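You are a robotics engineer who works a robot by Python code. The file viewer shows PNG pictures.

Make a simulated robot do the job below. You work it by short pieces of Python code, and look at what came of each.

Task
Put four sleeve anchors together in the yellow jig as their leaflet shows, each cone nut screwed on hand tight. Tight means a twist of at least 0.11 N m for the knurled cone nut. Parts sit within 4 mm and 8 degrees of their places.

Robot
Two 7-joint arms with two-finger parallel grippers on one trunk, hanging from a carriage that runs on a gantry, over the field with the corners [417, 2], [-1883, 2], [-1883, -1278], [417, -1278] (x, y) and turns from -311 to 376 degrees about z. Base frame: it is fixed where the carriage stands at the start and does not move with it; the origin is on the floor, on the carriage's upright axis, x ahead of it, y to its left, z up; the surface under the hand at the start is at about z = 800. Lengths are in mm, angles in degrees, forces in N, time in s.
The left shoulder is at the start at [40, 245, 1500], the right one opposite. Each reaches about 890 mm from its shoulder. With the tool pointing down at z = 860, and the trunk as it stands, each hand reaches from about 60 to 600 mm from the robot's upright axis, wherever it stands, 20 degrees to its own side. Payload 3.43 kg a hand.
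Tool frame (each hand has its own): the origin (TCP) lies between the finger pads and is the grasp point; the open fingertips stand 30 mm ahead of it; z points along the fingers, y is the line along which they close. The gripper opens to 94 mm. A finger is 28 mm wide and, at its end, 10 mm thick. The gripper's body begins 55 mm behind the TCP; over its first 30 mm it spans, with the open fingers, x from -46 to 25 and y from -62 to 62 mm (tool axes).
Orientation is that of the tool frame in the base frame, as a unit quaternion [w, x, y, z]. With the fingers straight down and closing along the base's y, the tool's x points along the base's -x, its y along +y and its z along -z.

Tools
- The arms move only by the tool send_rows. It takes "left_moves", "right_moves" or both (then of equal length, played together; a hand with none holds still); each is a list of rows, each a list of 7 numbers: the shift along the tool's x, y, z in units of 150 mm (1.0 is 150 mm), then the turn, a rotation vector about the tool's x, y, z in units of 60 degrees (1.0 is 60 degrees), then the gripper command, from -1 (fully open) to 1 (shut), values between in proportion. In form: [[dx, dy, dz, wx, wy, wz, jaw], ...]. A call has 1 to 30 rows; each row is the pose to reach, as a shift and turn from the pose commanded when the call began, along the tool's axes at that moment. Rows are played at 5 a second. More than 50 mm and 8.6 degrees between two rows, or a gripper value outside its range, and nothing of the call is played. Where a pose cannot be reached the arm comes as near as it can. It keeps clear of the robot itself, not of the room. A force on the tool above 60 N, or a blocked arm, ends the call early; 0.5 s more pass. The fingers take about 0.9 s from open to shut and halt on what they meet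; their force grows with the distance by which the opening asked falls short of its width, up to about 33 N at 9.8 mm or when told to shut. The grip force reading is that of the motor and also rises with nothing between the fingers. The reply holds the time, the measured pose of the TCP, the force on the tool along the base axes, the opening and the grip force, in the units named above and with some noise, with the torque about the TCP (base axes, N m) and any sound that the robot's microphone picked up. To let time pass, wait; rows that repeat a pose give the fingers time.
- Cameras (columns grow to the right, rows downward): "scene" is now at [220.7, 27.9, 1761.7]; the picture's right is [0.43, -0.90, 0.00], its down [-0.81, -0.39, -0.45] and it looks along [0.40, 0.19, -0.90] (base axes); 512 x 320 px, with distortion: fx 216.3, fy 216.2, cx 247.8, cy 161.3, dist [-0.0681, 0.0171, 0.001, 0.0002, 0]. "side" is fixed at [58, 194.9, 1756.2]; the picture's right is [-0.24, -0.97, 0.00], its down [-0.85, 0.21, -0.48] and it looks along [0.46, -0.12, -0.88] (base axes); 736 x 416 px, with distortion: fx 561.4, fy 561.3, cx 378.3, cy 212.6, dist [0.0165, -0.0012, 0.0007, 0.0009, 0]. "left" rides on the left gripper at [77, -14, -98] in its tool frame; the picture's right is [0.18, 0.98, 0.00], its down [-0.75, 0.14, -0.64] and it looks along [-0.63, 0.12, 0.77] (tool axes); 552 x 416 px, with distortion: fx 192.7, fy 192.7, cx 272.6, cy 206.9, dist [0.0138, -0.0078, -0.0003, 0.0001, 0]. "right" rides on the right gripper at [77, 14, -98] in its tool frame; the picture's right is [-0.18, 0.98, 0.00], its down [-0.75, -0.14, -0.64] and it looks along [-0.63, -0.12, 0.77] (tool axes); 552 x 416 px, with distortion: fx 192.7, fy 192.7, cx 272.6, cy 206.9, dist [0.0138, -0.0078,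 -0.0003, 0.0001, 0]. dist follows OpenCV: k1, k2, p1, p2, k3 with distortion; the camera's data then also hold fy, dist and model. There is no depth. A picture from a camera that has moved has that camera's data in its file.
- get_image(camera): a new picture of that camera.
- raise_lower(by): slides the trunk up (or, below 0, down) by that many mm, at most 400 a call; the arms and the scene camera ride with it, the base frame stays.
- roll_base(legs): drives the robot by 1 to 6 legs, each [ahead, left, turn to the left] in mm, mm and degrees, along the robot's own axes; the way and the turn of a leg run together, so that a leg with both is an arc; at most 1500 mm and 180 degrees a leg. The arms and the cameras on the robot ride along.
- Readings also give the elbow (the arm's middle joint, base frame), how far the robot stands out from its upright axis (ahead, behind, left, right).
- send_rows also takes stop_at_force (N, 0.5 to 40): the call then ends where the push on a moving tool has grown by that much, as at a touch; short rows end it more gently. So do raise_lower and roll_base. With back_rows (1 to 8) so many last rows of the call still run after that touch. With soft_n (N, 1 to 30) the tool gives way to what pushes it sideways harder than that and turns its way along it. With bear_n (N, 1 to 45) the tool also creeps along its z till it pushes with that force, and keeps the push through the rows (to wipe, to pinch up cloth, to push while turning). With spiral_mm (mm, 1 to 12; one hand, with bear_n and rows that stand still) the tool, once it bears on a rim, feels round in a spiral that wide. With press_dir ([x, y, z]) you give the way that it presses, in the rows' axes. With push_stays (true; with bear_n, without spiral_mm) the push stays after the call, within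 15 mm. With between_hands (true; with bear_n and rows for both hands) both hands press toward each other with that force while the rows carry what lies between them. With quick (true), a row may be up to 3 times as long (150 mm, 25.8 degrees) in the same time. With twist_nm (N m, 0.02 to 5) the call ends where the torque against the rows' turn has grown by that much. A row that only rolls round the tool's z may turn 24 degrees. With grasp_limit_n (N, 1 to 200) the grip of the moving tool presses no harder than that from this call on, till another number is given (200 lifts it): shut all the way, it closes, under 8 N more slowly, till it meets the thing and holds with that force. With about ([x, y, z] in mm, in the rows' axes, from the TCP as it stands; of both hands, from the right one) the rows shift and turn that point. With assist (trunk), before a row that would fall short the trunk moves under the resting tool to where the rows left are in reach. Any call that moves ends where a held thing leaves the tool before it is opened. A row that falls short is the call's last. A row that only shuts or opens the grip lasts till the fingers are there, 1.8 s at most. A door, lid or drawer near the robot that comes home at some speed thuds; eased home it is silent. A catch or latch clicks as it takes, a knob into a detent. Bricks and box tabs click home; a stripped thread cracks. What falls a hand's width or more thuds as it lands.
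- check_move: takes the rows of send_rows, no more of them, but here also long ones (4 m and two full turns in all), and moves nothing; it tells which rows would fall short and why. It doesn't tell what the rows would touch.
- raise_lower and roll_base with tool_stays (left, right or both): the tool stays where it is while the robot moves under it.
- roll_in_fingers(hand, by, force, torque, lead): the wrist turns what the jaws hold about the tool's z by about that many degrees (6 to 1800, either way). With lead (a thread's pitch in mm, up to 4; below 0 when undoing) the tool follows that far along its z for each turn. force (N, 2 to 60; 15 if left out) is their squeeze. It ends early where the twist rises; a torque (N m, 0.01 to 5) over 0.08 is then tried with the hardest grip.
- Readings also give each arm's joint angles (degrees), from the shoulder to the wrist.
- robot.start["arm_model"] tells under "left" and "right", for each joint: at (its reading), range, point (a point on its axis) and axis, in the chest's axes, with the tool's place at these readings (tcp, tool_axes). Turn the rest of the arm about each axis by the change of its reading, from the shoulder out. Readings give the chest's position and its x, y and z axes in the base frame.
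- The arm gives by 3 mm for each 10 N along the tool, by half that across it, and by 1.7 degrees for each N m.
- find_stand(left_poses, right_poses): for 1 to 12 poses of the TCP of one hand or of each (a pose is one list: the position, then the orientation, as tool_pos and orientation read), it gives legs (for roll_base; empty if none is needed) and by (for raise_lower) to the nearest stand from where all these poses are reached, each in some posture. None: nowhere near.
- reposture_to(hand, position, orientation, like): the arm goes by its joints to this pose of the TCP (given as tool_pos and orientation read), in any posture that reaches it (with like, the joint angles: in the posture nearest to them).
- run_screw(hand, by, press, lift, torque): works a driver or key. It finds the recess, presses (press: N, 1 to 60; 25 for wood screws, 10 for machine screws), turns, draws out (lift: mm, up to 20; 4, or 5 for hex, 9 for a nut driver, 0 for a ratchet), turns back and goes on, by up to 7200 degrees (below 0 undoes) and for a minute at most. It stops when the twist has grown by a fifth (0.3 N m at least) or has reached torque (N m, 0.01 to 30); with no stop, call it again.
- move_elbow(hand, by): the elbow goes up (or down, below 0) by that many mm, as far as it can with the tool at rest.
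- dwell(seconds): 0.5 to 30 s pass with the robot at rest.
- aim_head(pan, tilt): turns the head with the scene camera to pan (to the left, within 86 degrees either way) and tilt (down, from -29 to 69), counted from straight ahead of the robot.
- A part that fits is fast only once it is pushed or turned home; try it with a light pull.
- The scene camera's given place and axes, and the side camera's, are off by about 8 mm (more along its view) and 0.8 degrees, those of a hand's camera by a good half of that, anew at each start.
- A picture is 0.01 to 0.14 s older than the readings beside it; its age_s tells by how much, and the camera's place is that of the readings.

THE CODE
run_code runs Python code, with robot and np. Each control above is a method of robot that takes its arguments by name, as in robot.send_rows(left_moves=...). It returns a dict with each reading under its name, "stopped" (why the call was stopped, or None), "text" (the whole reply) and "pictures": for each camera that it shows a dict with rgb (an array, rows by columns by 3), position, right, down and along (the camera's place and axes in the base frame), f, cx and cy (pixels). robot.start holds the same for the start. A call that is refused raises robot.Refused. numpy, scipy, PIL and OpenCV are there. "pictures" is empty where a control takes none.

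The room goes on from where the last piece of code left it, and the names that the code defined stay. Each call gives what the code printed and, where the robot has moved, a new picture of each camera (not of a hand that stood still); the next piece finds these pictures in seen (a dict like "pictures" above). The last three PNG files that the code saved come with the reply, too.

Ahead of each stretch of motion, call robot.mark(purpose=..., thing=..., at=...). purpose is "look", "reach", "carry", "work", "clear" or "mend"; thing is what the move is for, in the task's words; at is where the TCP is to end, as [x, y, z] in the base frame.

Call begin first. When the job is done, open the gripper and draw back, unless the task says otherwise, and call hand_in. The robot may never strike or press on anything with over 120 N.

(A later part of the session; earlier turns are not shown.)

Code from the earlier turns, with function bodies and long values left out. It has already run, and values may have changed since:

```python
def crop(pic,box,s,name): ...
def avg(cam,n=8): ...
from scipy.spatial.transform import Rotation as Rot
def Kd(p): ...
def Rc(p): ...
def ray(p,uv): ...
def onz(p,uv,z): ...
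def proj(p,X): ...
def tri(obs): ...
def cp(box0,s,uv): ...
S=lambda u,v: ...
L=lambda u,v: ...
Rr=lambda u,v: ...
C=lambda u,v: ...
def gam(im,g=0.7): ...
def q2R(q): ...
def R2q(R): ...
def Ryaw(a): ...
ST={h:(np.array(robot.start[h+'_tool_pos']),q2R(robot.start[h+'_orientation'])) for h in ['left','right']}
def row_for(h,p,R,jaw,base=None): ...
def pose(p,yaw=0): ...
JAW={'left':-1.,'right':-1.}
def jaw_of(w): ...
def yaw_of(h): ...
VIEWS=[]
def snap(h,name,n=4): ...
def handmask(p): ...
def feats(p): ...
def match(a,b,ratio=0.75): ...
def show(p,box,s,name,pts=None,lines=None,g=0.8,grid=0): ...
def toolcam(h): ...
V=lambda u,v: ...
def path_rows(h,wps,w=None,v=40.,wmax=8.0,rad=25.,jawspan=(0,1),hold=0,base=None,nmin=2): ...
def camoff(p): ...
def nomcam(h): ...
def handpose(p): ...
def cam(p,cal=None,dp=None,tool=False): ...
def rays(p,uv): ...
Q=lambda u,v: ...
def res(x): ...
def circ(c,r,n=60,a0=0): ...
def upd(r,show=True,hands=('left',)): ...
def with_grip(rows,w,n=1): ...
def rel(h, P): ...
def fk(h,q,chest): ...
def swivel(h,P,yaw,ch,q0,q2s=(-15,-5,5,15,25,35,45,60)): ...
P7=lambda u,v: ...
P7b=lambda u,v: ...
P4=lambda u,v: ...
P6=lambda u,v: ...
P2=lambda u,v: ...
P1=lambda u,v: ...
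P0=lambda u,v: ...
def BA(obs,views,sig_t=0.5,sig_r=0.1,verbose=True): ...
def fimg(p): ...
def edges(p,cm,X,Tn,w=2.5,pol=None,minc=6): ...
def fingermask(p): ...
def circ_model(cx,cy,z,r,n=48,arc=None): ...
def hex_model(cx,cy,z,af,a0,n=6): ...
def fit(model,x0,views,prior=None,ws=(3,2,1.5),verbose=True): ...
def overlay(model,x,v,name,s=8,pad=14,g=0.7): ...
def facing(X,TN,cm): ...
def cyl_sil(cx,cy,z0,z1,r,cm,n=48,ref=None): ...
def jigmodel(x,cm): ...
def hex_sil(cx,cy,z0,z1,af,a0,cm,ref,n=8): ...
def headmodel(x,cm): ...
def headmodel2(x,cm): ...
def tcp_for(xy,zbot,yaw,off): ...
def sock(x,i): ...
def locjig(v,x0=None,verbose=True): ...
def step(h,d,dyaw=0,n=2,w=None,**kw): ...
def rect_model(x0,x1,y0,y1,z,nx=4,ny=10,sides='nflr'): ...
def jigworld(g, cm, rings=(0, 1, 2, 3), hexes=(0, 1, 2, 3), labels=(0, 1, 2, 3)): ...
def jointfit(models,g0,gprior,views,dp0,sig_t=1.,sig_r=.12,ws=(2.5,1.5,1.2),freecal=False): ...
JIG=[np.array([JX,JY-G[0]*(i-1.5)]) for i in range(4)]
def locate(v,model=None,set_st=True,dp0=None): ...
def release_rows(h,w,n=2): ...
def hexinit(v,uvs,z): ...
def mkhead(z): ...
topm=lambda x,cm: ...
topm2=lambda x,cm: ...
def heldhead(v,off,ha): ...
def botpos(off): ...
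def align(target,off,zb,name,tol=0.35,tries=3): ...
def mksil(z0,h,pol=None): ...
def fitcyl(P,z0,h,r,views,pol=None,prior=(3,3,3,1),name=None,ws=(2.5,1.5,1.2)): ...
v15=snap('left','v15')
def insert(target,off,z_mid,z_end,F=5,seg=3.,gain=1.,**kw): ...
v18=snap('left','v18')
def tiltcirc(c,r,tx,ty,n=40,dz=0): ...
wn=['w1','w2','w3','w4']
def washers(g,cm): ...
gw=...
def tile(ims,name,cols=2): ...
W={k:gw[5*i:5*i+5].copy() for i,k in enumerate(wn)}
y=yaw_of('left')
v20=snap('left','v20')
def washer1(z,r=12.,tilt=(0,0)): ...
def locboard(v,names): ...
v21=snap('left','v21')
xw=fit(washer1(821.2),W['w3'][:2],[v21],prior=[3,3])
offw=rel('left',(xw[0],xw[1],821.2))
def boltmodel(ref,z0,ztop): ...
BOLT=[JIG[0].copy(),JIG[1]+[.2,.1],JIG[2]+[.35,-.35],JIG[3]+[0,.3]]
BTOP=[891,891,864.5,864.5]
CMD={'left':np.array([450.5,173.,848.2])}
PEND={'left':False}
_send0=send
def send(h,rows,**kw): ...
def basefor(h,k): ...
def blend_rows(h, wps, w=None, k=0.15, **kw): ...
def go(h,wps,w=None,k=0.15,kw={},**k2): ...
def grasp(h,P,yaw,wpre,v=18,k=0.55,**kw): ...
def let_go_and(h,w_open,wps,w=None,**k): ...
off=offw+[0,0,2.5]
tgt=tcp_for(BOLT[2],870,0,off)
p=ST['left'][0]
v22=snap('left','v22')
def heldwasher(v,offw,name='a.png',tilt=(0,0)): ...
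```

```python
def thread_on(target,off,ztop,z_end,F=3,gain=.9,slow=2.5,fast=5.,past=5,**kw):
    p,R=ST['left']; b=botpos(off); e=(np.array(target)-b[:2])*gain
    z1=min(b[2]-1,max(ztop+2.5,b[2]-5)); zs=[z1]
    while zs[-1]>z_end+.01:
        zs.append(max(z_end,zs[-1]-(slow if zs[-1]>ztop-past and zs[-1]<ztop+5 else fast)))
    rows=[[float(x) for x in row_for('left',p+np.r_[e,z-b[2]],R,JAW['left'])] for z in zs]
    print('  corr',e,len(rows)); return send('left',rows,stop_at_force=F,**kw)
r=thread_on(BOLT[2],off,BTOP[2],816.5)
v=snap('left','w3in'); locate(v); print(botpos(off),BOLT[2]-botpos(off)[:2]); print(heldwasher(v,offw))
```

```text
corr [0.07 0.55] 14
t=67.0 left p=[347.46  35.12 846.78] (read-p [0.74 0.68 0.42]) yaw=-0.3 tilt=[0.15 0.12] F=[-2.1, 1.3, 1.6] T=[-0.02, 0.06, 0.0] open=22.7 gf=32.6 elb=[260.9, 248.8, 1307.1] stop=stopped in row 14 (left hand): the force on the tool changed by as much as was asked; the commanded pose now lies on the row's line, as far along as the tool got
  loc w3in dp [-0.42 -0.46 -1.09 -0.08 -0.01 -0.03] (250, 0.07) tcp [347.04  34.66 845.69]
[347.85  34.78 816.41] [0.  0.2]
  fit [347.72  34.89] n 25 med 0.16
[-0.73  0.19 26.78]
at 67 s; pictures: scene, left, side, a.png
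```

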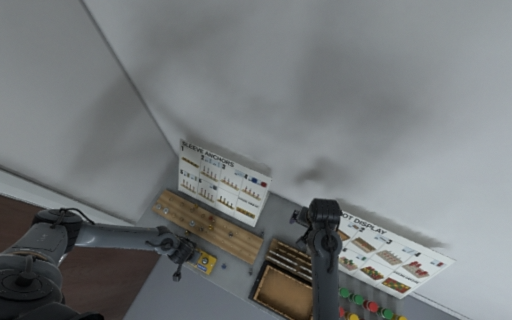

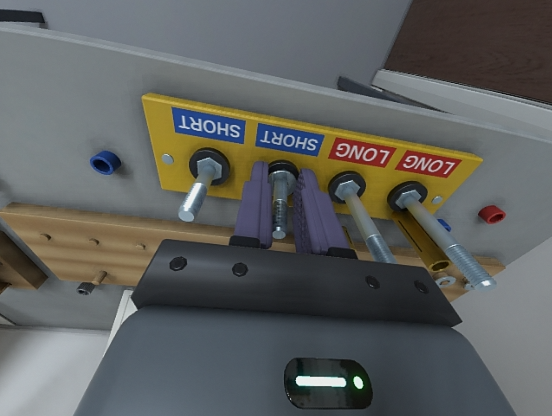

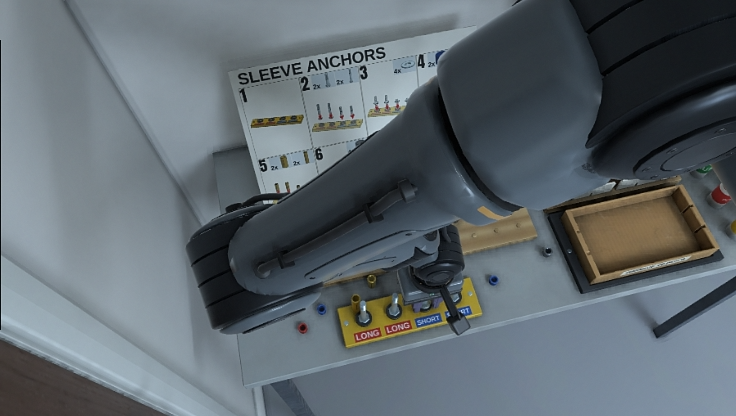

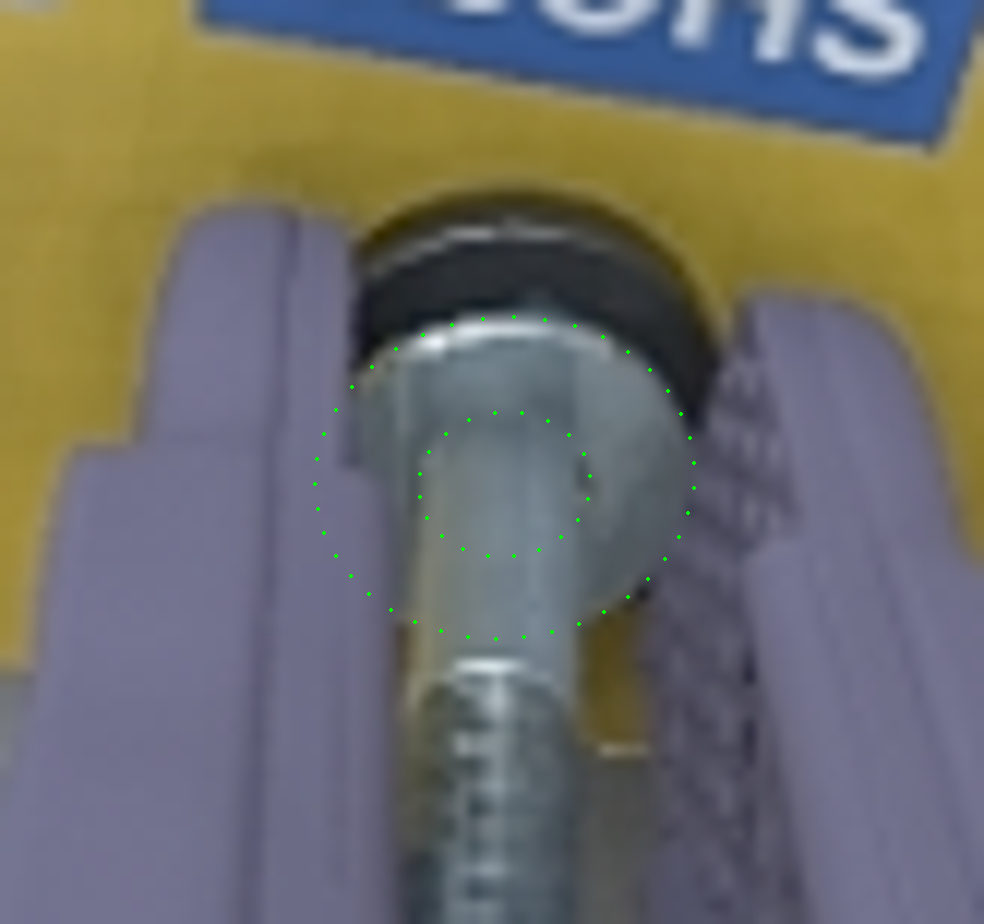

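```python
RINGS=[0,1,2,3]
p=ST['left'][0]; y=yaw_of('left')
robot.mark(purpose='reach',thing='leaning washer',at=[458,116,841])
r=let_go_and('left',32,[(p[0],p[1],925,y),(440,100,905,-45),(458.3,116.2,860,-56.5)],36,rad=20,v=36)
v23=snap('left','v23'); locboard(v23,['w4'])
m=lambda x,cm:washer1(x[2],tilt=x[3:5])(x,cm)
x4=fit(m,W['w4'],[v23,v20,v21,v15,v18],prior=[1,1,1,3,3]); overlay(m,x4,v23,'a.png',8,pad=50); print(ST['left'][0]-CMD['left'])
```

```text
t=70.8 left p=[457.99 117.43 861.48] (read-p [ 0.91 -0.43  0.92]) yaw=-56.3 tilt=[-0.18 -0.21] F=[0.5, 0.4, -0.1] T=[0.0, 0.03, 0.01] open=35.9 gf=0.0 elb=[320.6, 262.8, 1338.7] stop=None
  loc v23 dp [-0.1  -0.56 -0.17 -0.05  0.   -0.04] (60, 0.08) tcp [457.89 116.87 861.31]
  fit [458.3  116.38 814.6    6.99   3.84] n 303 med 0.13
[-0.4   0.58  1.18]
at 71 s; pictures: scene, left, side, a.png
```

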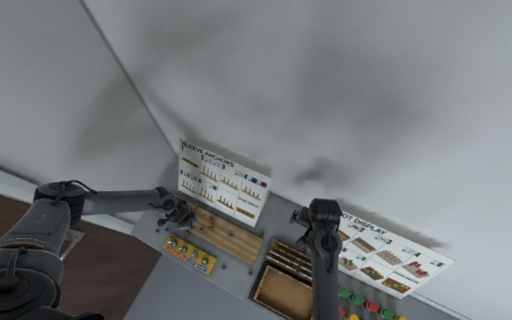

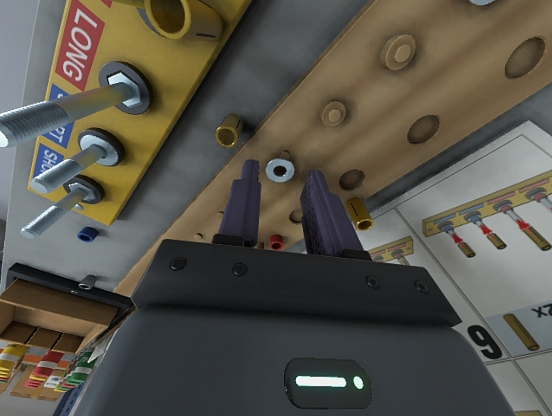

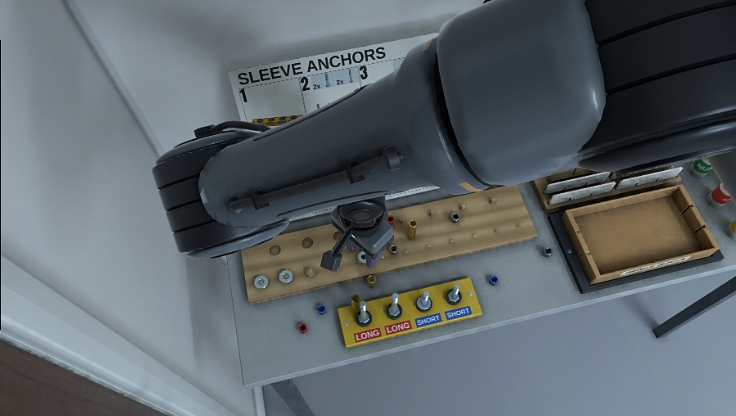

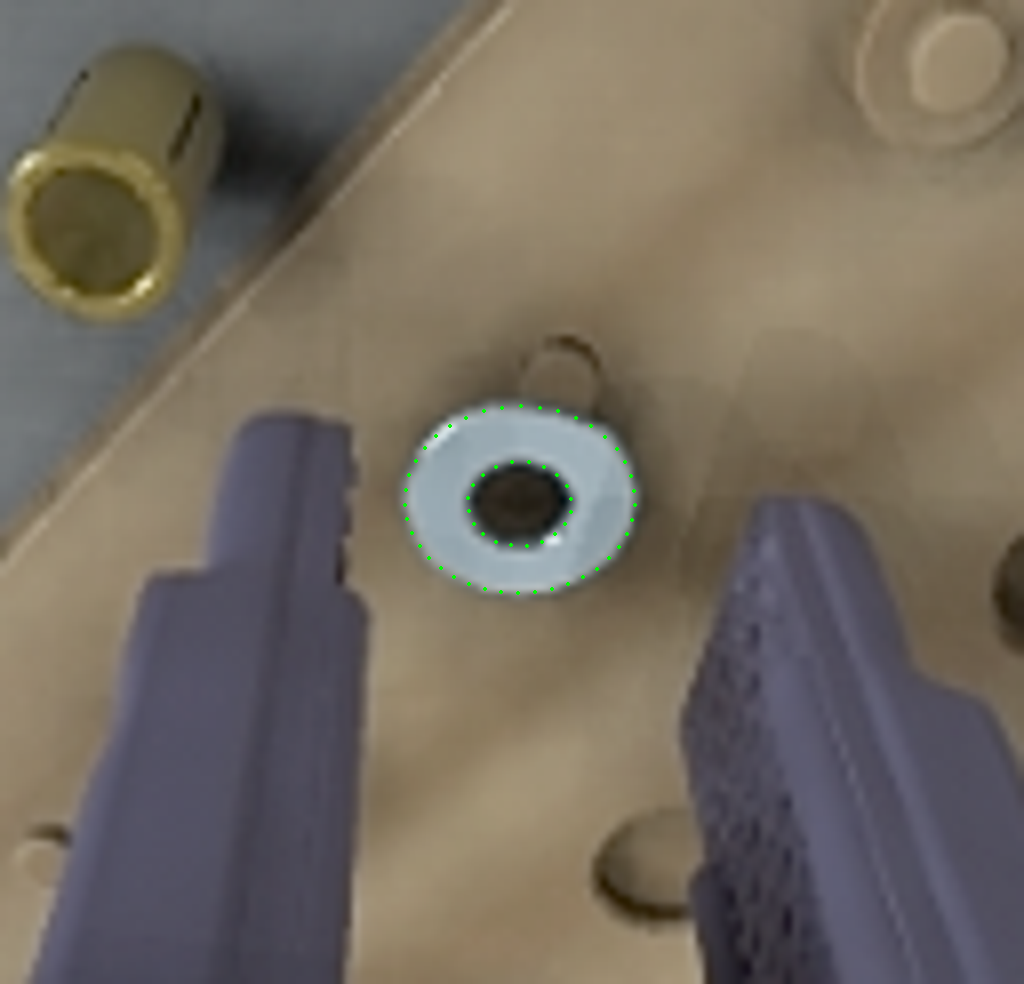

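```python
p,R=ST['left']; zs=[856,851,846.5,843.5,841,838.5]
rows=[[float(x) for x in row_for('left',(458.3,116.2,z),Ryaw(-59),jaw_of(33))] for z in zs]
r=send('left',rows,stop_at_force=2.5)
v=snap('left','w4down'); locboard(v,['w4'])
```

```text
t=72.5 left p=[457.97 117.09 843.65] (read-p [ 0.83 -0.79 -0.05]) yaw=-58.9 tilt=[ 0.18 -0.04] F=[-0.4, -0.1, 0.7] T=[0.01, 0.02, -0.04] open=33.2 gf=0.0 elb=[323.6, 250.3, 1330.6] stop=stopped in row 6 (left hand): the force on the tool changed by as much as was asked; the commanded pose now lies on the row's line, as far along as the tool got
  loc w4down dp [-0.05  0.31 -0.35 -0.05  0.   -0.04] (58, 0.15) tcp [457.92 117.4  843.3 ]
at 73 s; pictures: scene, left, side
```

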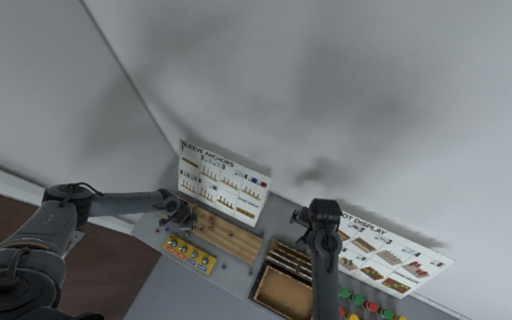

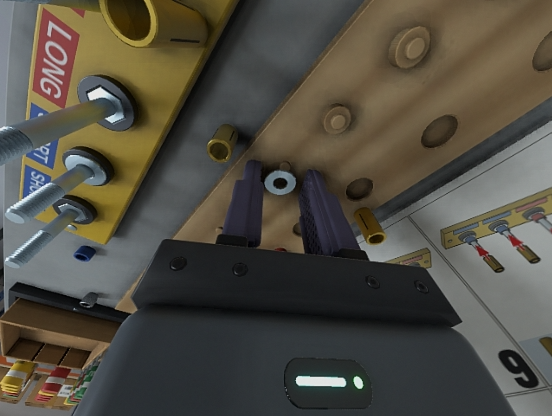

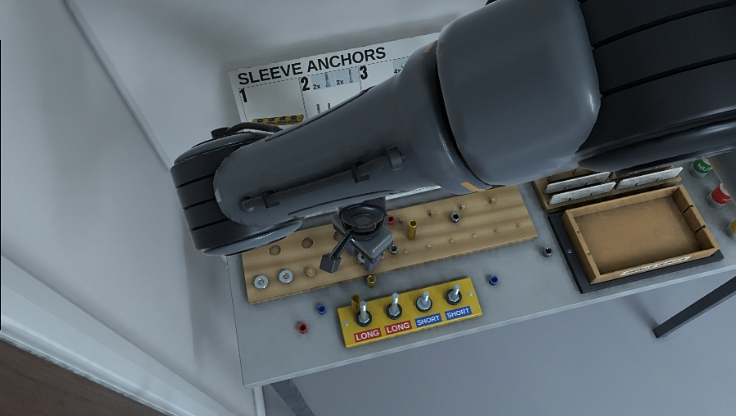

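```python
TIP=33.
r=send('left',[[0,0,-0.3/150,0,0,0,1.]])
v24=snap('left','v24')
m=lambda x,cm:washer1(814.6,tilt=x[2:4])(x,cm)
x4b=fit(m,[458.3,116.4,7,4],[v24],prior=[2,2,3,3]); overlay(m,x4b,v24,'a.png',12,pad=25)
offw=rel('left',(x4b[0],x4b[1],814.6)); print(offw, ST['left'][1].inv().apply([x4b[2],x4b[3],0]))
```

```text
t=73.3 left p=[458.96 116.   843.28] (read-p [-0.56  0.4   0.42]) yaw=-58.9 tilt=[ 0.24 -0.03] F=[-0.1, 0.5, 0.9] T=[-0.01, 0.03, 0.0] open=22.8 gf=32.8 elb=[325.3, 248.7, 1330.8] stop=None
  fit [459.43 115.91   7.09   4.45] n 50 med 0.14
[-0.42  0.28 28.68] [0.15 8.37 0.02]
at 73 s; pictures: scene, left, side, a.png
```

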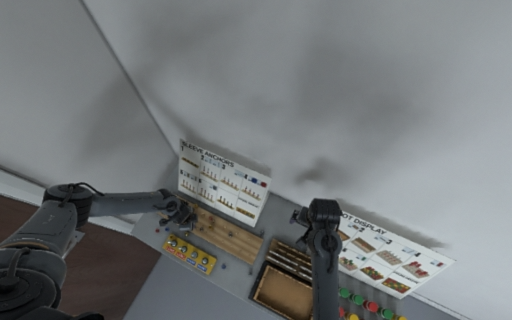

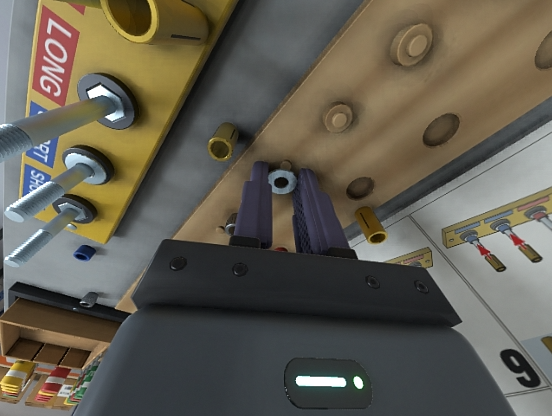

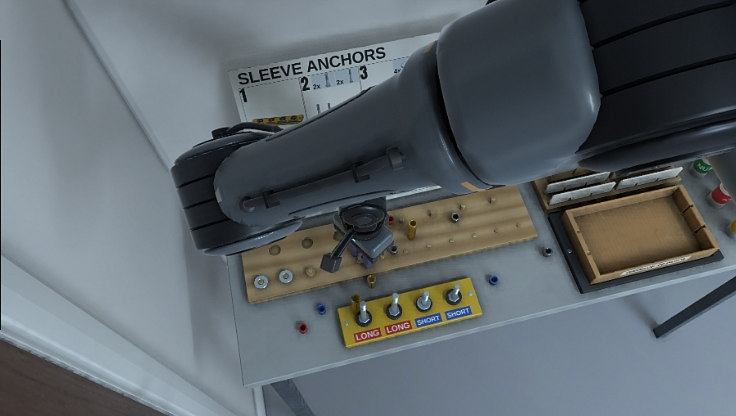

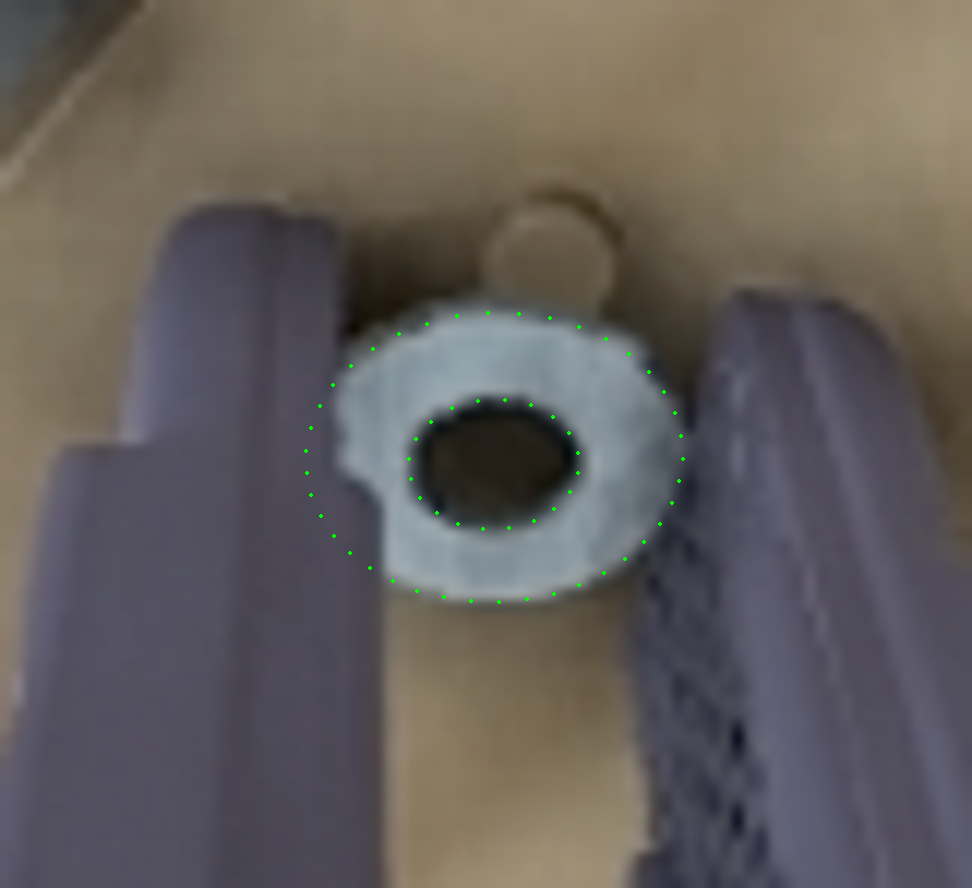

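```python
def retilt(h,rows,pitch):
    # add a pitch about the tool's y that grows along the rows
    n=len(rows); out=[]
    for k,r in enumerate(rows):
        R=Rot.from_rotvec(np.radians(np.array(r[3:6])*60))*Rot.from_euler('y',pitch*min(1,(k+1)/(n-1)),degrees=True)
        out.append(r[:3]+[float(x) for x in np.degrees(R.as_rotvec())/60]+[r[6]])
    return out
off=offw+[0.35,0,2.45]
Rg=Ryaw(0)*Rot.from_euler('y',-8.3,degrees=True)
tg=np.r_[BOLT[3],870]-Rg.apply(off); p=ST['left'][0]
robot.mark(purpose='carry',thing='washer',at=[343,-19,847])
rows=retilt('left',blend_rows('left',[(p[0],p[1],885,-57),(400,45,912,-25),(tg[0]+3,tg[1]+3,912,0),(*tg,0)],rad=22,v=34,wmax=7.5),-8.3)
r=send('left',rows)
v25=snap('left','v25'); locate(v25); print(botpos(off),BOLT[3]-botpos(off)[:2],ST['left'][0]-CMD['left'])
T,R=ST['left']; c=T+R.apply(offw); m=lambda x,cm:washer1(c[2],tilt=x[2:4])(x,cm)
x=fit(m,[c[0],c[1],0,0],[v25],prior=[1.5,1.5,4,4],ws=(2,1.5,1.2)); overlay(m,x,v25,'a.png',12,pad=25); print(c)
```

```text
t=75.9 left p=[342.32 -20.03 900.36] (read-p [0.38 0.33 2.24]) yaw=-0.1 tilt=[-0.15 -8.22] F=[0.0, -0.7, 0.7] T=[0.02, -0.01, -0.01] open=22.8 gf=33.1 elb=[240.5, 256.9, 1312.9] stop=None
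  loc v25 dp [-0.39 -0.49 -0.1  -0.04 -0.   -0.1 ] (281, 0.07) tcp [341.93 -20.53 900.26]
[346.45 -20.36 869.46] [1.05 1.03] [-0.93 -0.95 -0.62]
  fit [346.27 -20.53   0.53  -0.4 ] n 45 med 0.18
[346.44 -20.35 871.94]
at 76 s; pictures: scene, left, side, a.png
```

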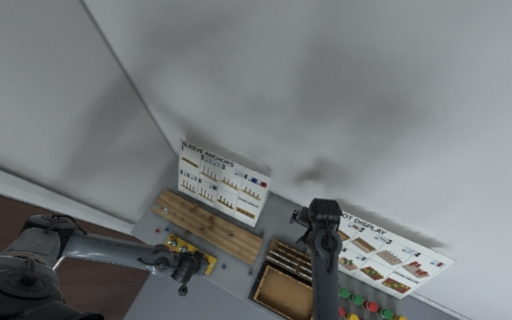

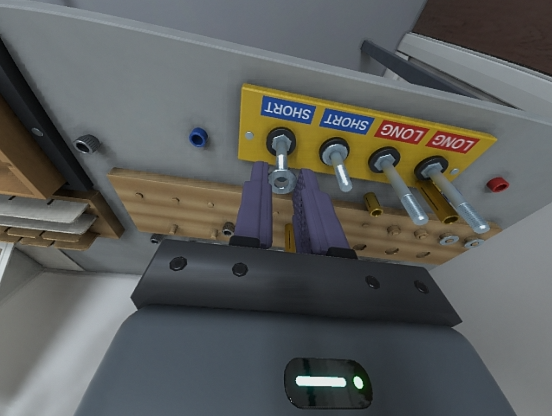

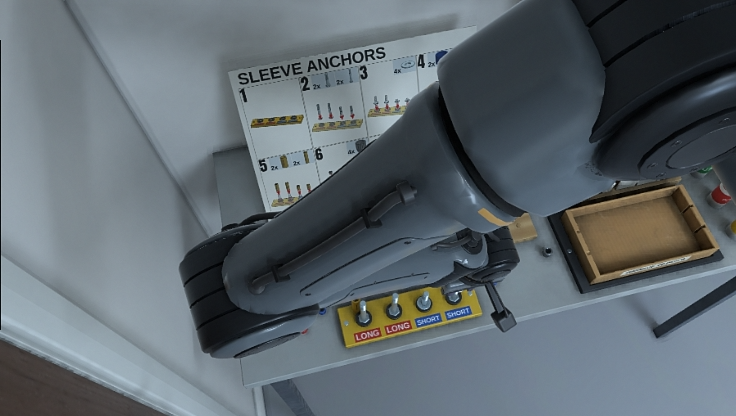

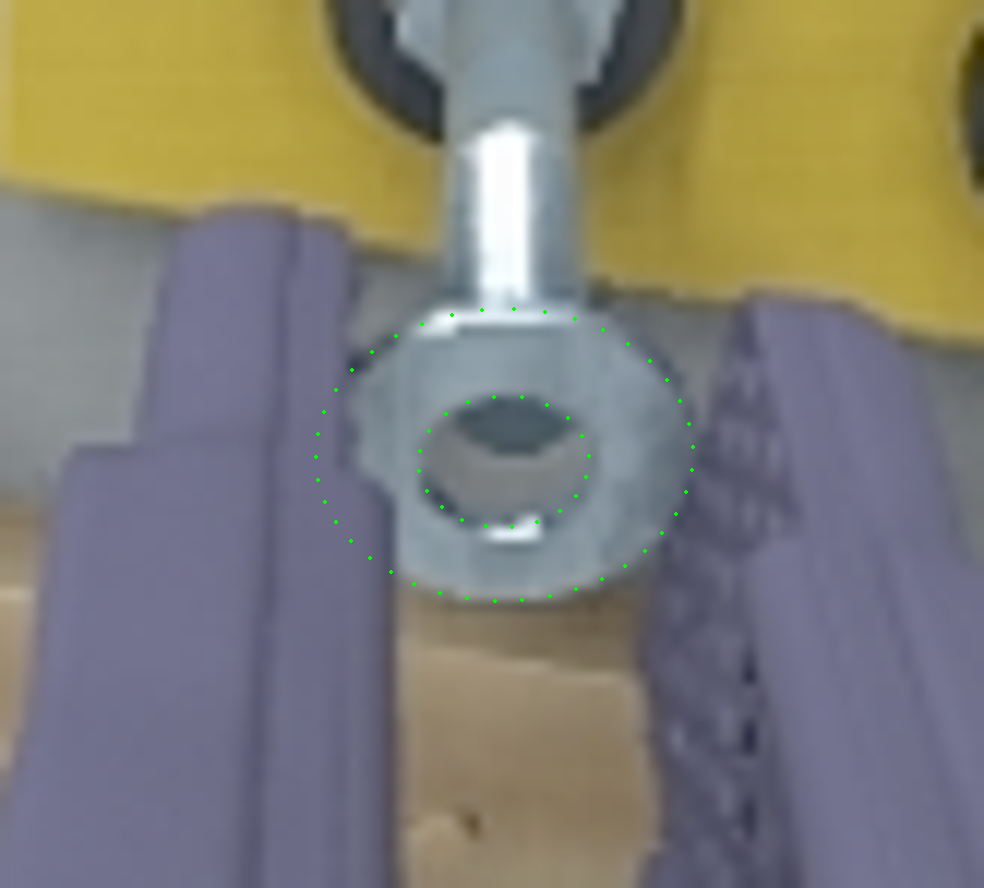

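```python
r=thread_on(BOLT[3],off,BTOP[3],818.5,gain=1.0)
v=snap('left','w4in'); locate(v); print(botpos(off),BOLT[3]-botpos(off)[:2]); show(v,(235,135,335,245),9,'a.png',g=.7)
```

```text
corr [1.05 1.03] 13
t=78.9 left p=[344.09 -17.89 848.92] (read-p [ 0.81 -0.31  2.18]) yaw=-0.2 tilt=[-0.16 -8.19] F=[0.0, -0.1, 0.0] T=[0.06, 0.02, 0.02] open=22.8 gf=33.0 elb=[244.3, 229.5, 1290.1] stop=None
  loc w4in dp [-0.65 -1.56 -0.85 -0.06 -0.01 -0.08] (249, 0.07) tcp [343.44 -19.44 848.06]
[347.95 -19.29 817.26] [-0.45 -0.04]
at 79 s; pictures: scene, left, side, a.png
```

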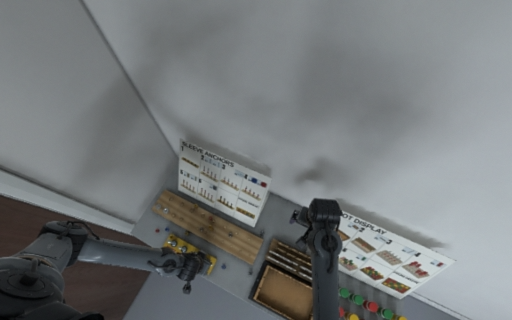

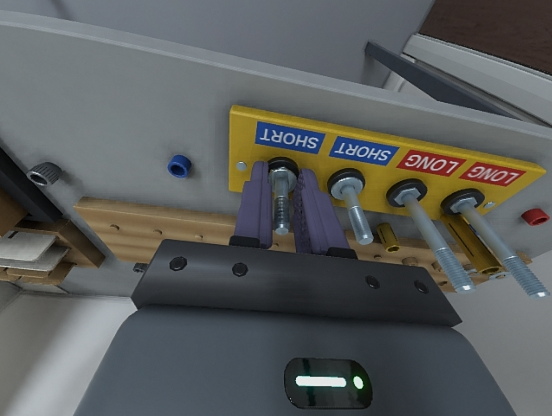

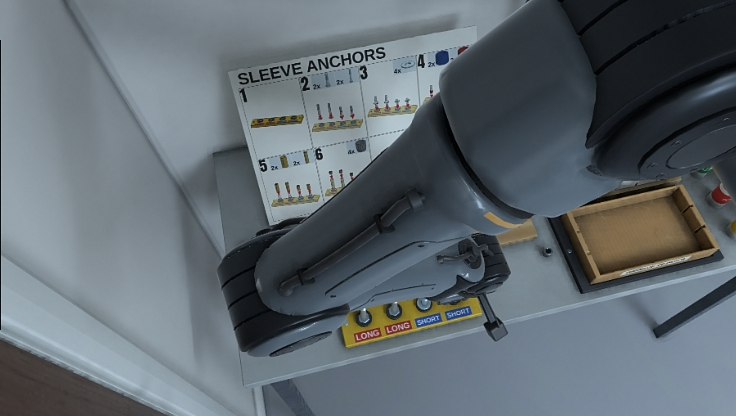

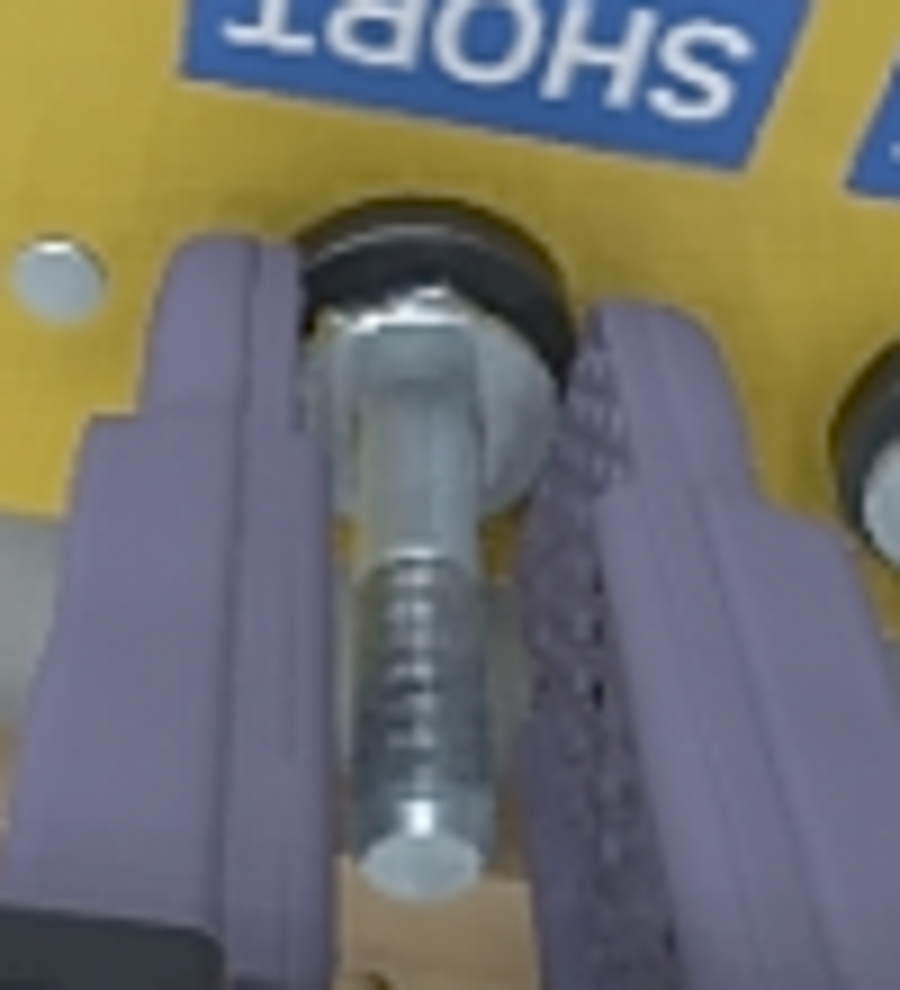

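```python
p=ST['left'][0]; y=yaw_of('left')
robot.mark(purpose='reach',thing='washer',at=[452,261,847])
r=let_go_and('left',32,[(p[0]+2,p[1],925,y),(415,130,935,0),(450,252,890,0),(452,260.5,868,0)],33,rad=22,v=40)
print(r['stands out'],r['left_joint angles'])
v26=snap('left','v26'); locboard(v26,['w1','w2']); print(ST['left'][0]-CMD['left'])
assert np.linalg.norm(ST['left'][0][:2]-W['w2'][:2])<6 and jointfit.q[1]<0.3
r=grasp('left',(W['w2'][0],W['w2'][1]-.2,847),0,33,v=15)
v27=snap('left','v27'); locboard(v27,['w1'])
xw=fit(washer1(821.3),W['w2'][:2],[v27],prior=[3,3]); overlay(washer1(821.3),xw,v27,'a.png',12,pad=25)
offw=rel('left',(xw[0],xw[1],821.3)); print('washer top in hand',offw)
```

```text
t=82.6 left p=[454.16 262.6  869.35] (read-p [-2.36 -0.3   0.35]) yaw=0.3 tilt=[ 0.25 -0.14] F=[0.2, -0.6, -0.5] T=[0.0, -0.04, 0.0] open=32.9 gf=0.1 elb=[281.7, 290.7, 1363.0] stop=None
[489.0, 94.0, 596.0, 307.0] [14.3, 58.8, -64.8, 69.6, -36.3, -14.5, 85.0]
  loc v26 dp [-1.29  0.55 -1.24 -0.05  0.   -0.04] (92, 0.09) tcp [452.87 263.15 868.11]
[ 0.84  2.57 -0.08]
t=84.4 left p=[450.86 259.66 847.45] (read-p [0.74 1.04 1.85]) yaw=0.2 tilt=[ 0.14 -0.01] F=[-0.3, 0.2, -0.2] T=[0.0, 0.01, -0.02] open=22.6 gf=33.3 elb=[285.2, 279.9, 1347.4] stop=None
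  loc v27 dp [-0.32  0.36 -0.37 -0.05  0.   -0.04] (41, 0.16) tcp [450.54 260.01 847.08]
  fit [452.13 260.32] n 40 med 0.13
washer top in hand [-1.59  0.26 25.78]
at 84 s; pictures: scene, left, side, a.png
```

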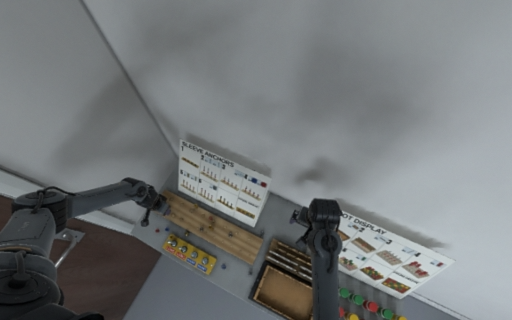

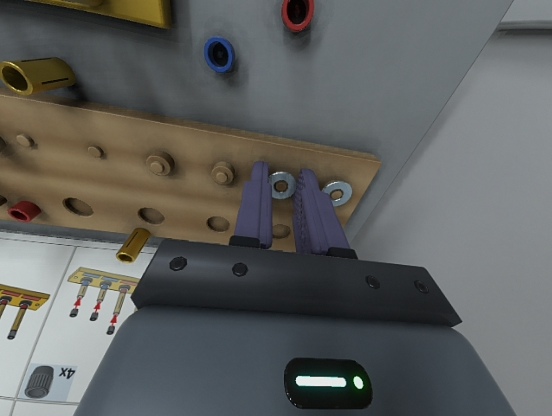

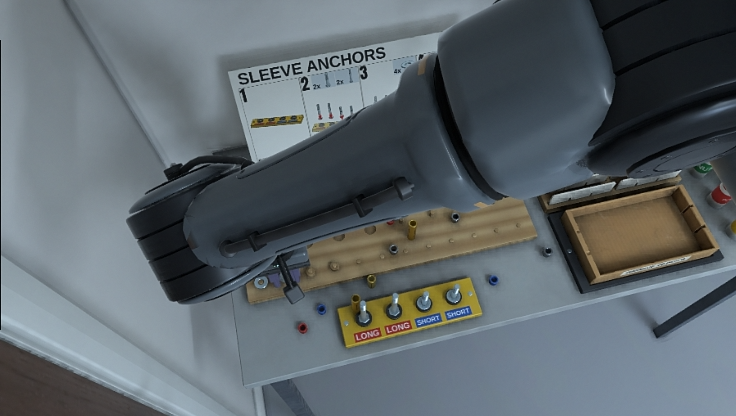

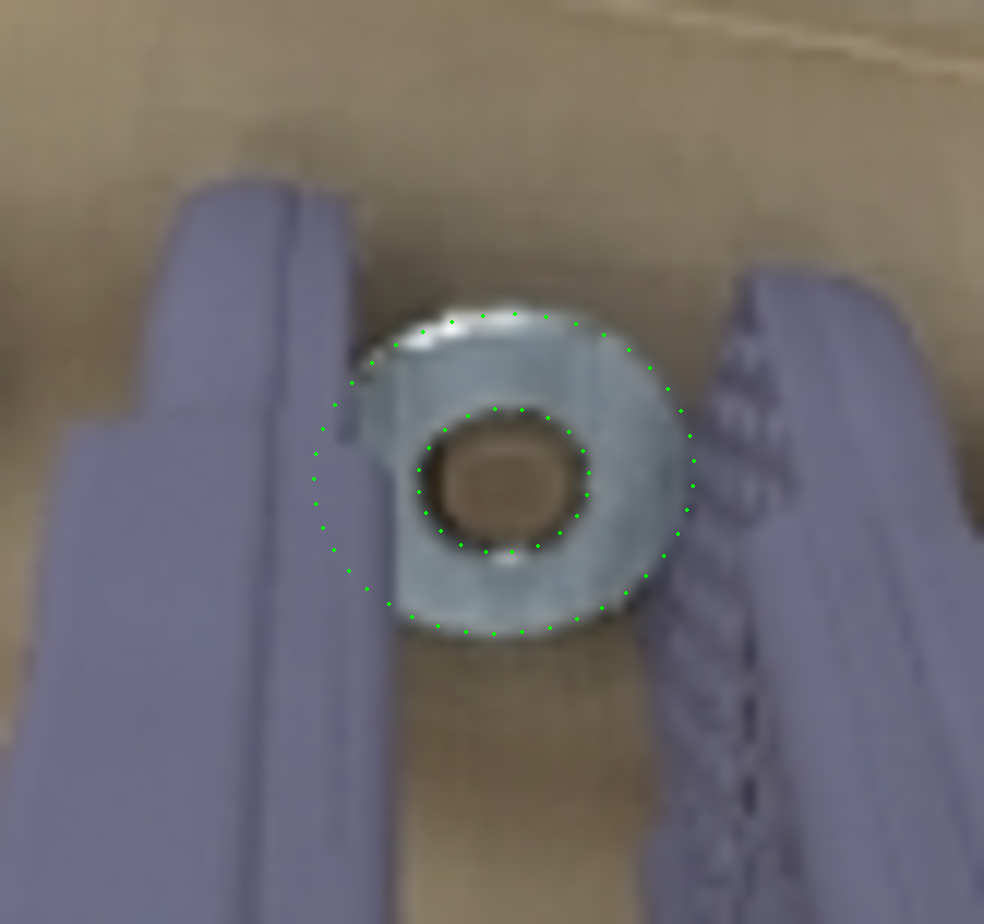

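```python
off=offw+[0,0,2.5]
robot.mark(purpose='carry',thing='washer',at=[346,90,848])
tgt=tcp_for(BOLT[1],897,0,off); p=ST['left'][0]
r=go('left',[(p[0],p[1],895,0),(405,165,940,0),(tgt[0]+3,tgt[1]+3,940,0),tgt],rad=22,v=38)
v28=snap('left','v28'); locate(v28); print(botpos(off),BOLT[1]-botpos(off)[:2],ST['left'][0]-CMD['left'])
o=heldwasher(v28,offw); print(o)
vs_=[v for v in VIEWS if v['name'] in ('v16','v22','v25','v28')]
m=boltmodel(JIG[0],866,BTOP[0]); x=fit(m,[*JIG[0],BTOP[0],4.8],vs_[1:],prior=[2,2,3,.5],ws=(2,1.5,1.2)); print(x[:2]-JIG[0]); overlay(m,x,v28,'b.png',10); xb1=x
assert np.linalg.norm(o-offw)<.8 and np.linalg.norm(BOLT[1]-botpos(off)[:2])<3
r=thread_on(BOLT[1],off,BTOP[1],820,gain=.95)
v=snap('left','w2in'); locate(v); print(botpos(off),BOLT[1]-botpos(off)[:2]); show(v,(235,135,335,245),9,'c.png',g=.7)
```

```text
t=86.6 left p=[343.78  92.18 926.22] (read-p [ 0.02 -0.48  1.88]) yaw=-0.1 tilt=[-0.   -0.09] F=[0.4, -0.8, 0.2] T=[-0.02, -0.01, 0.03] open=22.6 gf=33.3 elb=[241.6, 308.0, 1376.6] stop=None
  loc v28 dp [-1.07  0.25  1.16 -0.05  0.01 -0.08] (283, 0.07) tcp [342.71  92.43 927.39]
[344.33  92.66 899.11] [ 3.37 -2.29] [-3.54  2.38  2.11]
  fit [344.37  92.47] n 44 med 0.27
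[-1.63  0.07 25.78]
  fit [347.71 144.8  891.72   4.99] n 101 med 0.17
[ 0.21 -0.43]
Traceback (most recent call last):
  File "code54", line 10, in <module>
    assert np.linalg.norm(o-offw)<.8 and np.linalg.norm(BOLT[1]-botpos(off)[:2])<3
           ^^^^^^^^^^^^^^^^^^^^^^^^^^^^^^^^^^^^^^^^^^^^^^^^^^^^^^^^^^^^^^^^^^^^^^^
AssertionError
at 87 s; pictures: scene, left, side, a.png, b.png
```

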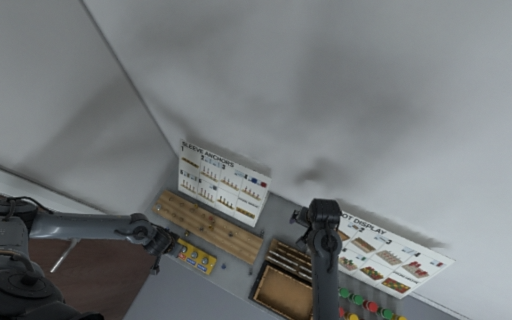

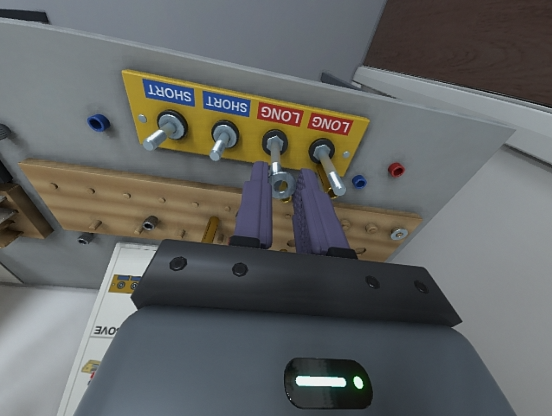

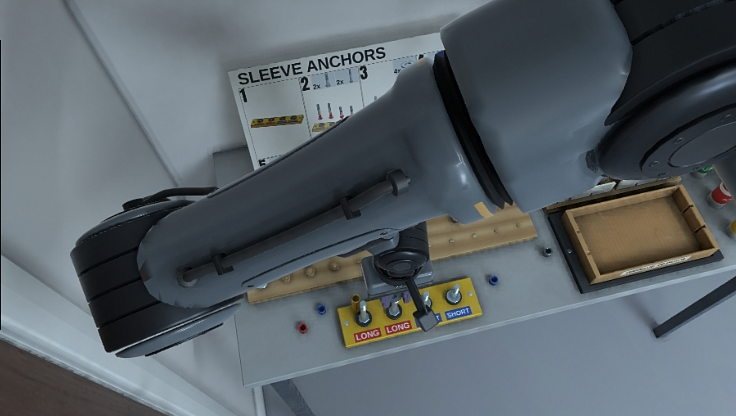

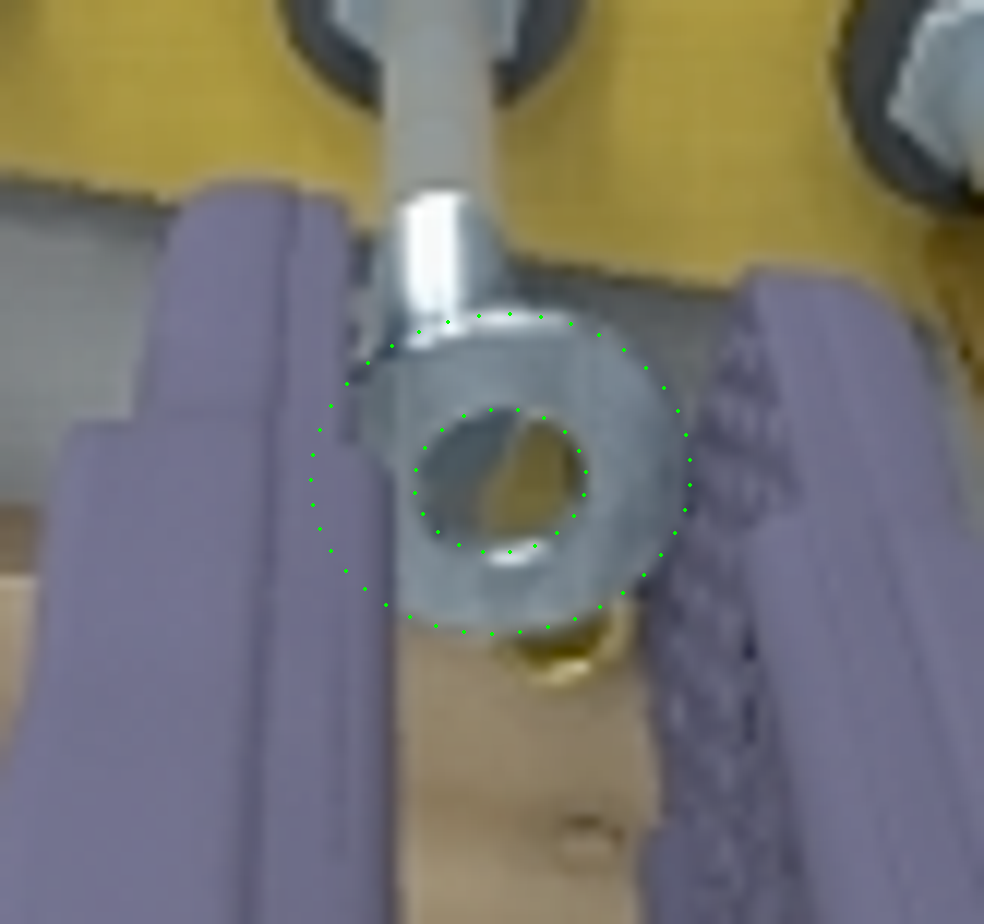

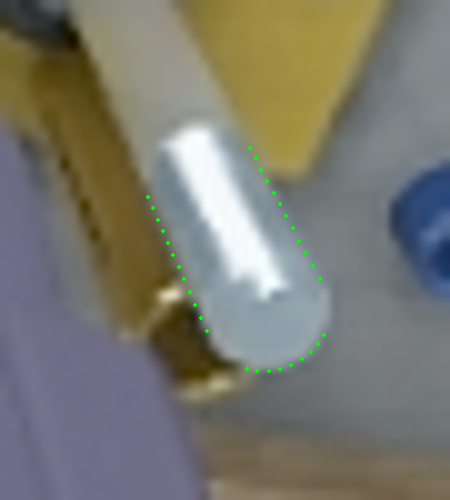

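```python
BOLT[0]=JIG[0]+[.2,-.4]
def centre(target,off,ztop,name,thr=1.8,gain=.85):
    for i in range(2):
        b=botpos(off); e=np.array(target)-b[:2]; print('  err',e,'gap',round(b[2]-ztop,1))
        if np.linalg.norm(e)<thr: return
        step('left',np.r_[e*gain,min(0,ztop+3.8-b[2])]); v=snap('left',name+str(i),3); locate(v)
centre(BOLT[1],off,BTOP[1],'w2c')
r=thread_on(BOLT[1],off,BTOP[1],820,gain=.95)
v=snap('left','w2in'); locate(v); print(botpos(off),BOLT[1]-botpos(off)[:2]); show(v,(235,135,335,245),9,'c.png',g=.7)
```

```text
err [ 3.37 -2.29] gap 8.1
t=87.3 left p=[347.51  88.57 924.29] (read-p [ 0.29  0.43 -1.39]) yaw=-0.2 tilt=[0.06 0.02] F=[-0.7, 0.1, -0.8] T=[0.01, -0.04, -0.02] open=22.6 gf=32.7 elb=[238.2, 305.9, 1372.8] stop=None
  loc w2c0 dp [-0.69  0.82 -0.4  -0.06  0.01 -0.  ] (282, 0.08) tcp [346.83  89.39 923.89]
  err [-0.7   0.73] gap 4.6
  corr [-0.67  0.69] 18
t=91.3 left p=[346.49  88.36 847.58] (read-p [-0.19  0.14 -0.58]) yaw=-0.1 tilt=[-0.11  0.14] F=[-1.6, -0.5, -1.0] T=[-0.01, 0.02, 0.0] open=22.6 gf=33.1 elb=[241.3, 268.3, 1326.4] stop=None
  loc w2in dp [-0.48  1.2  -1.48 -0.03  0.   -0.1 ] (248, 0.07) tcp [346.01  89.57 846.11]
[347.52  89.76 817.82] [0.18 0.62]
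at 91 s; pictures: scene, left, side, c.png
```

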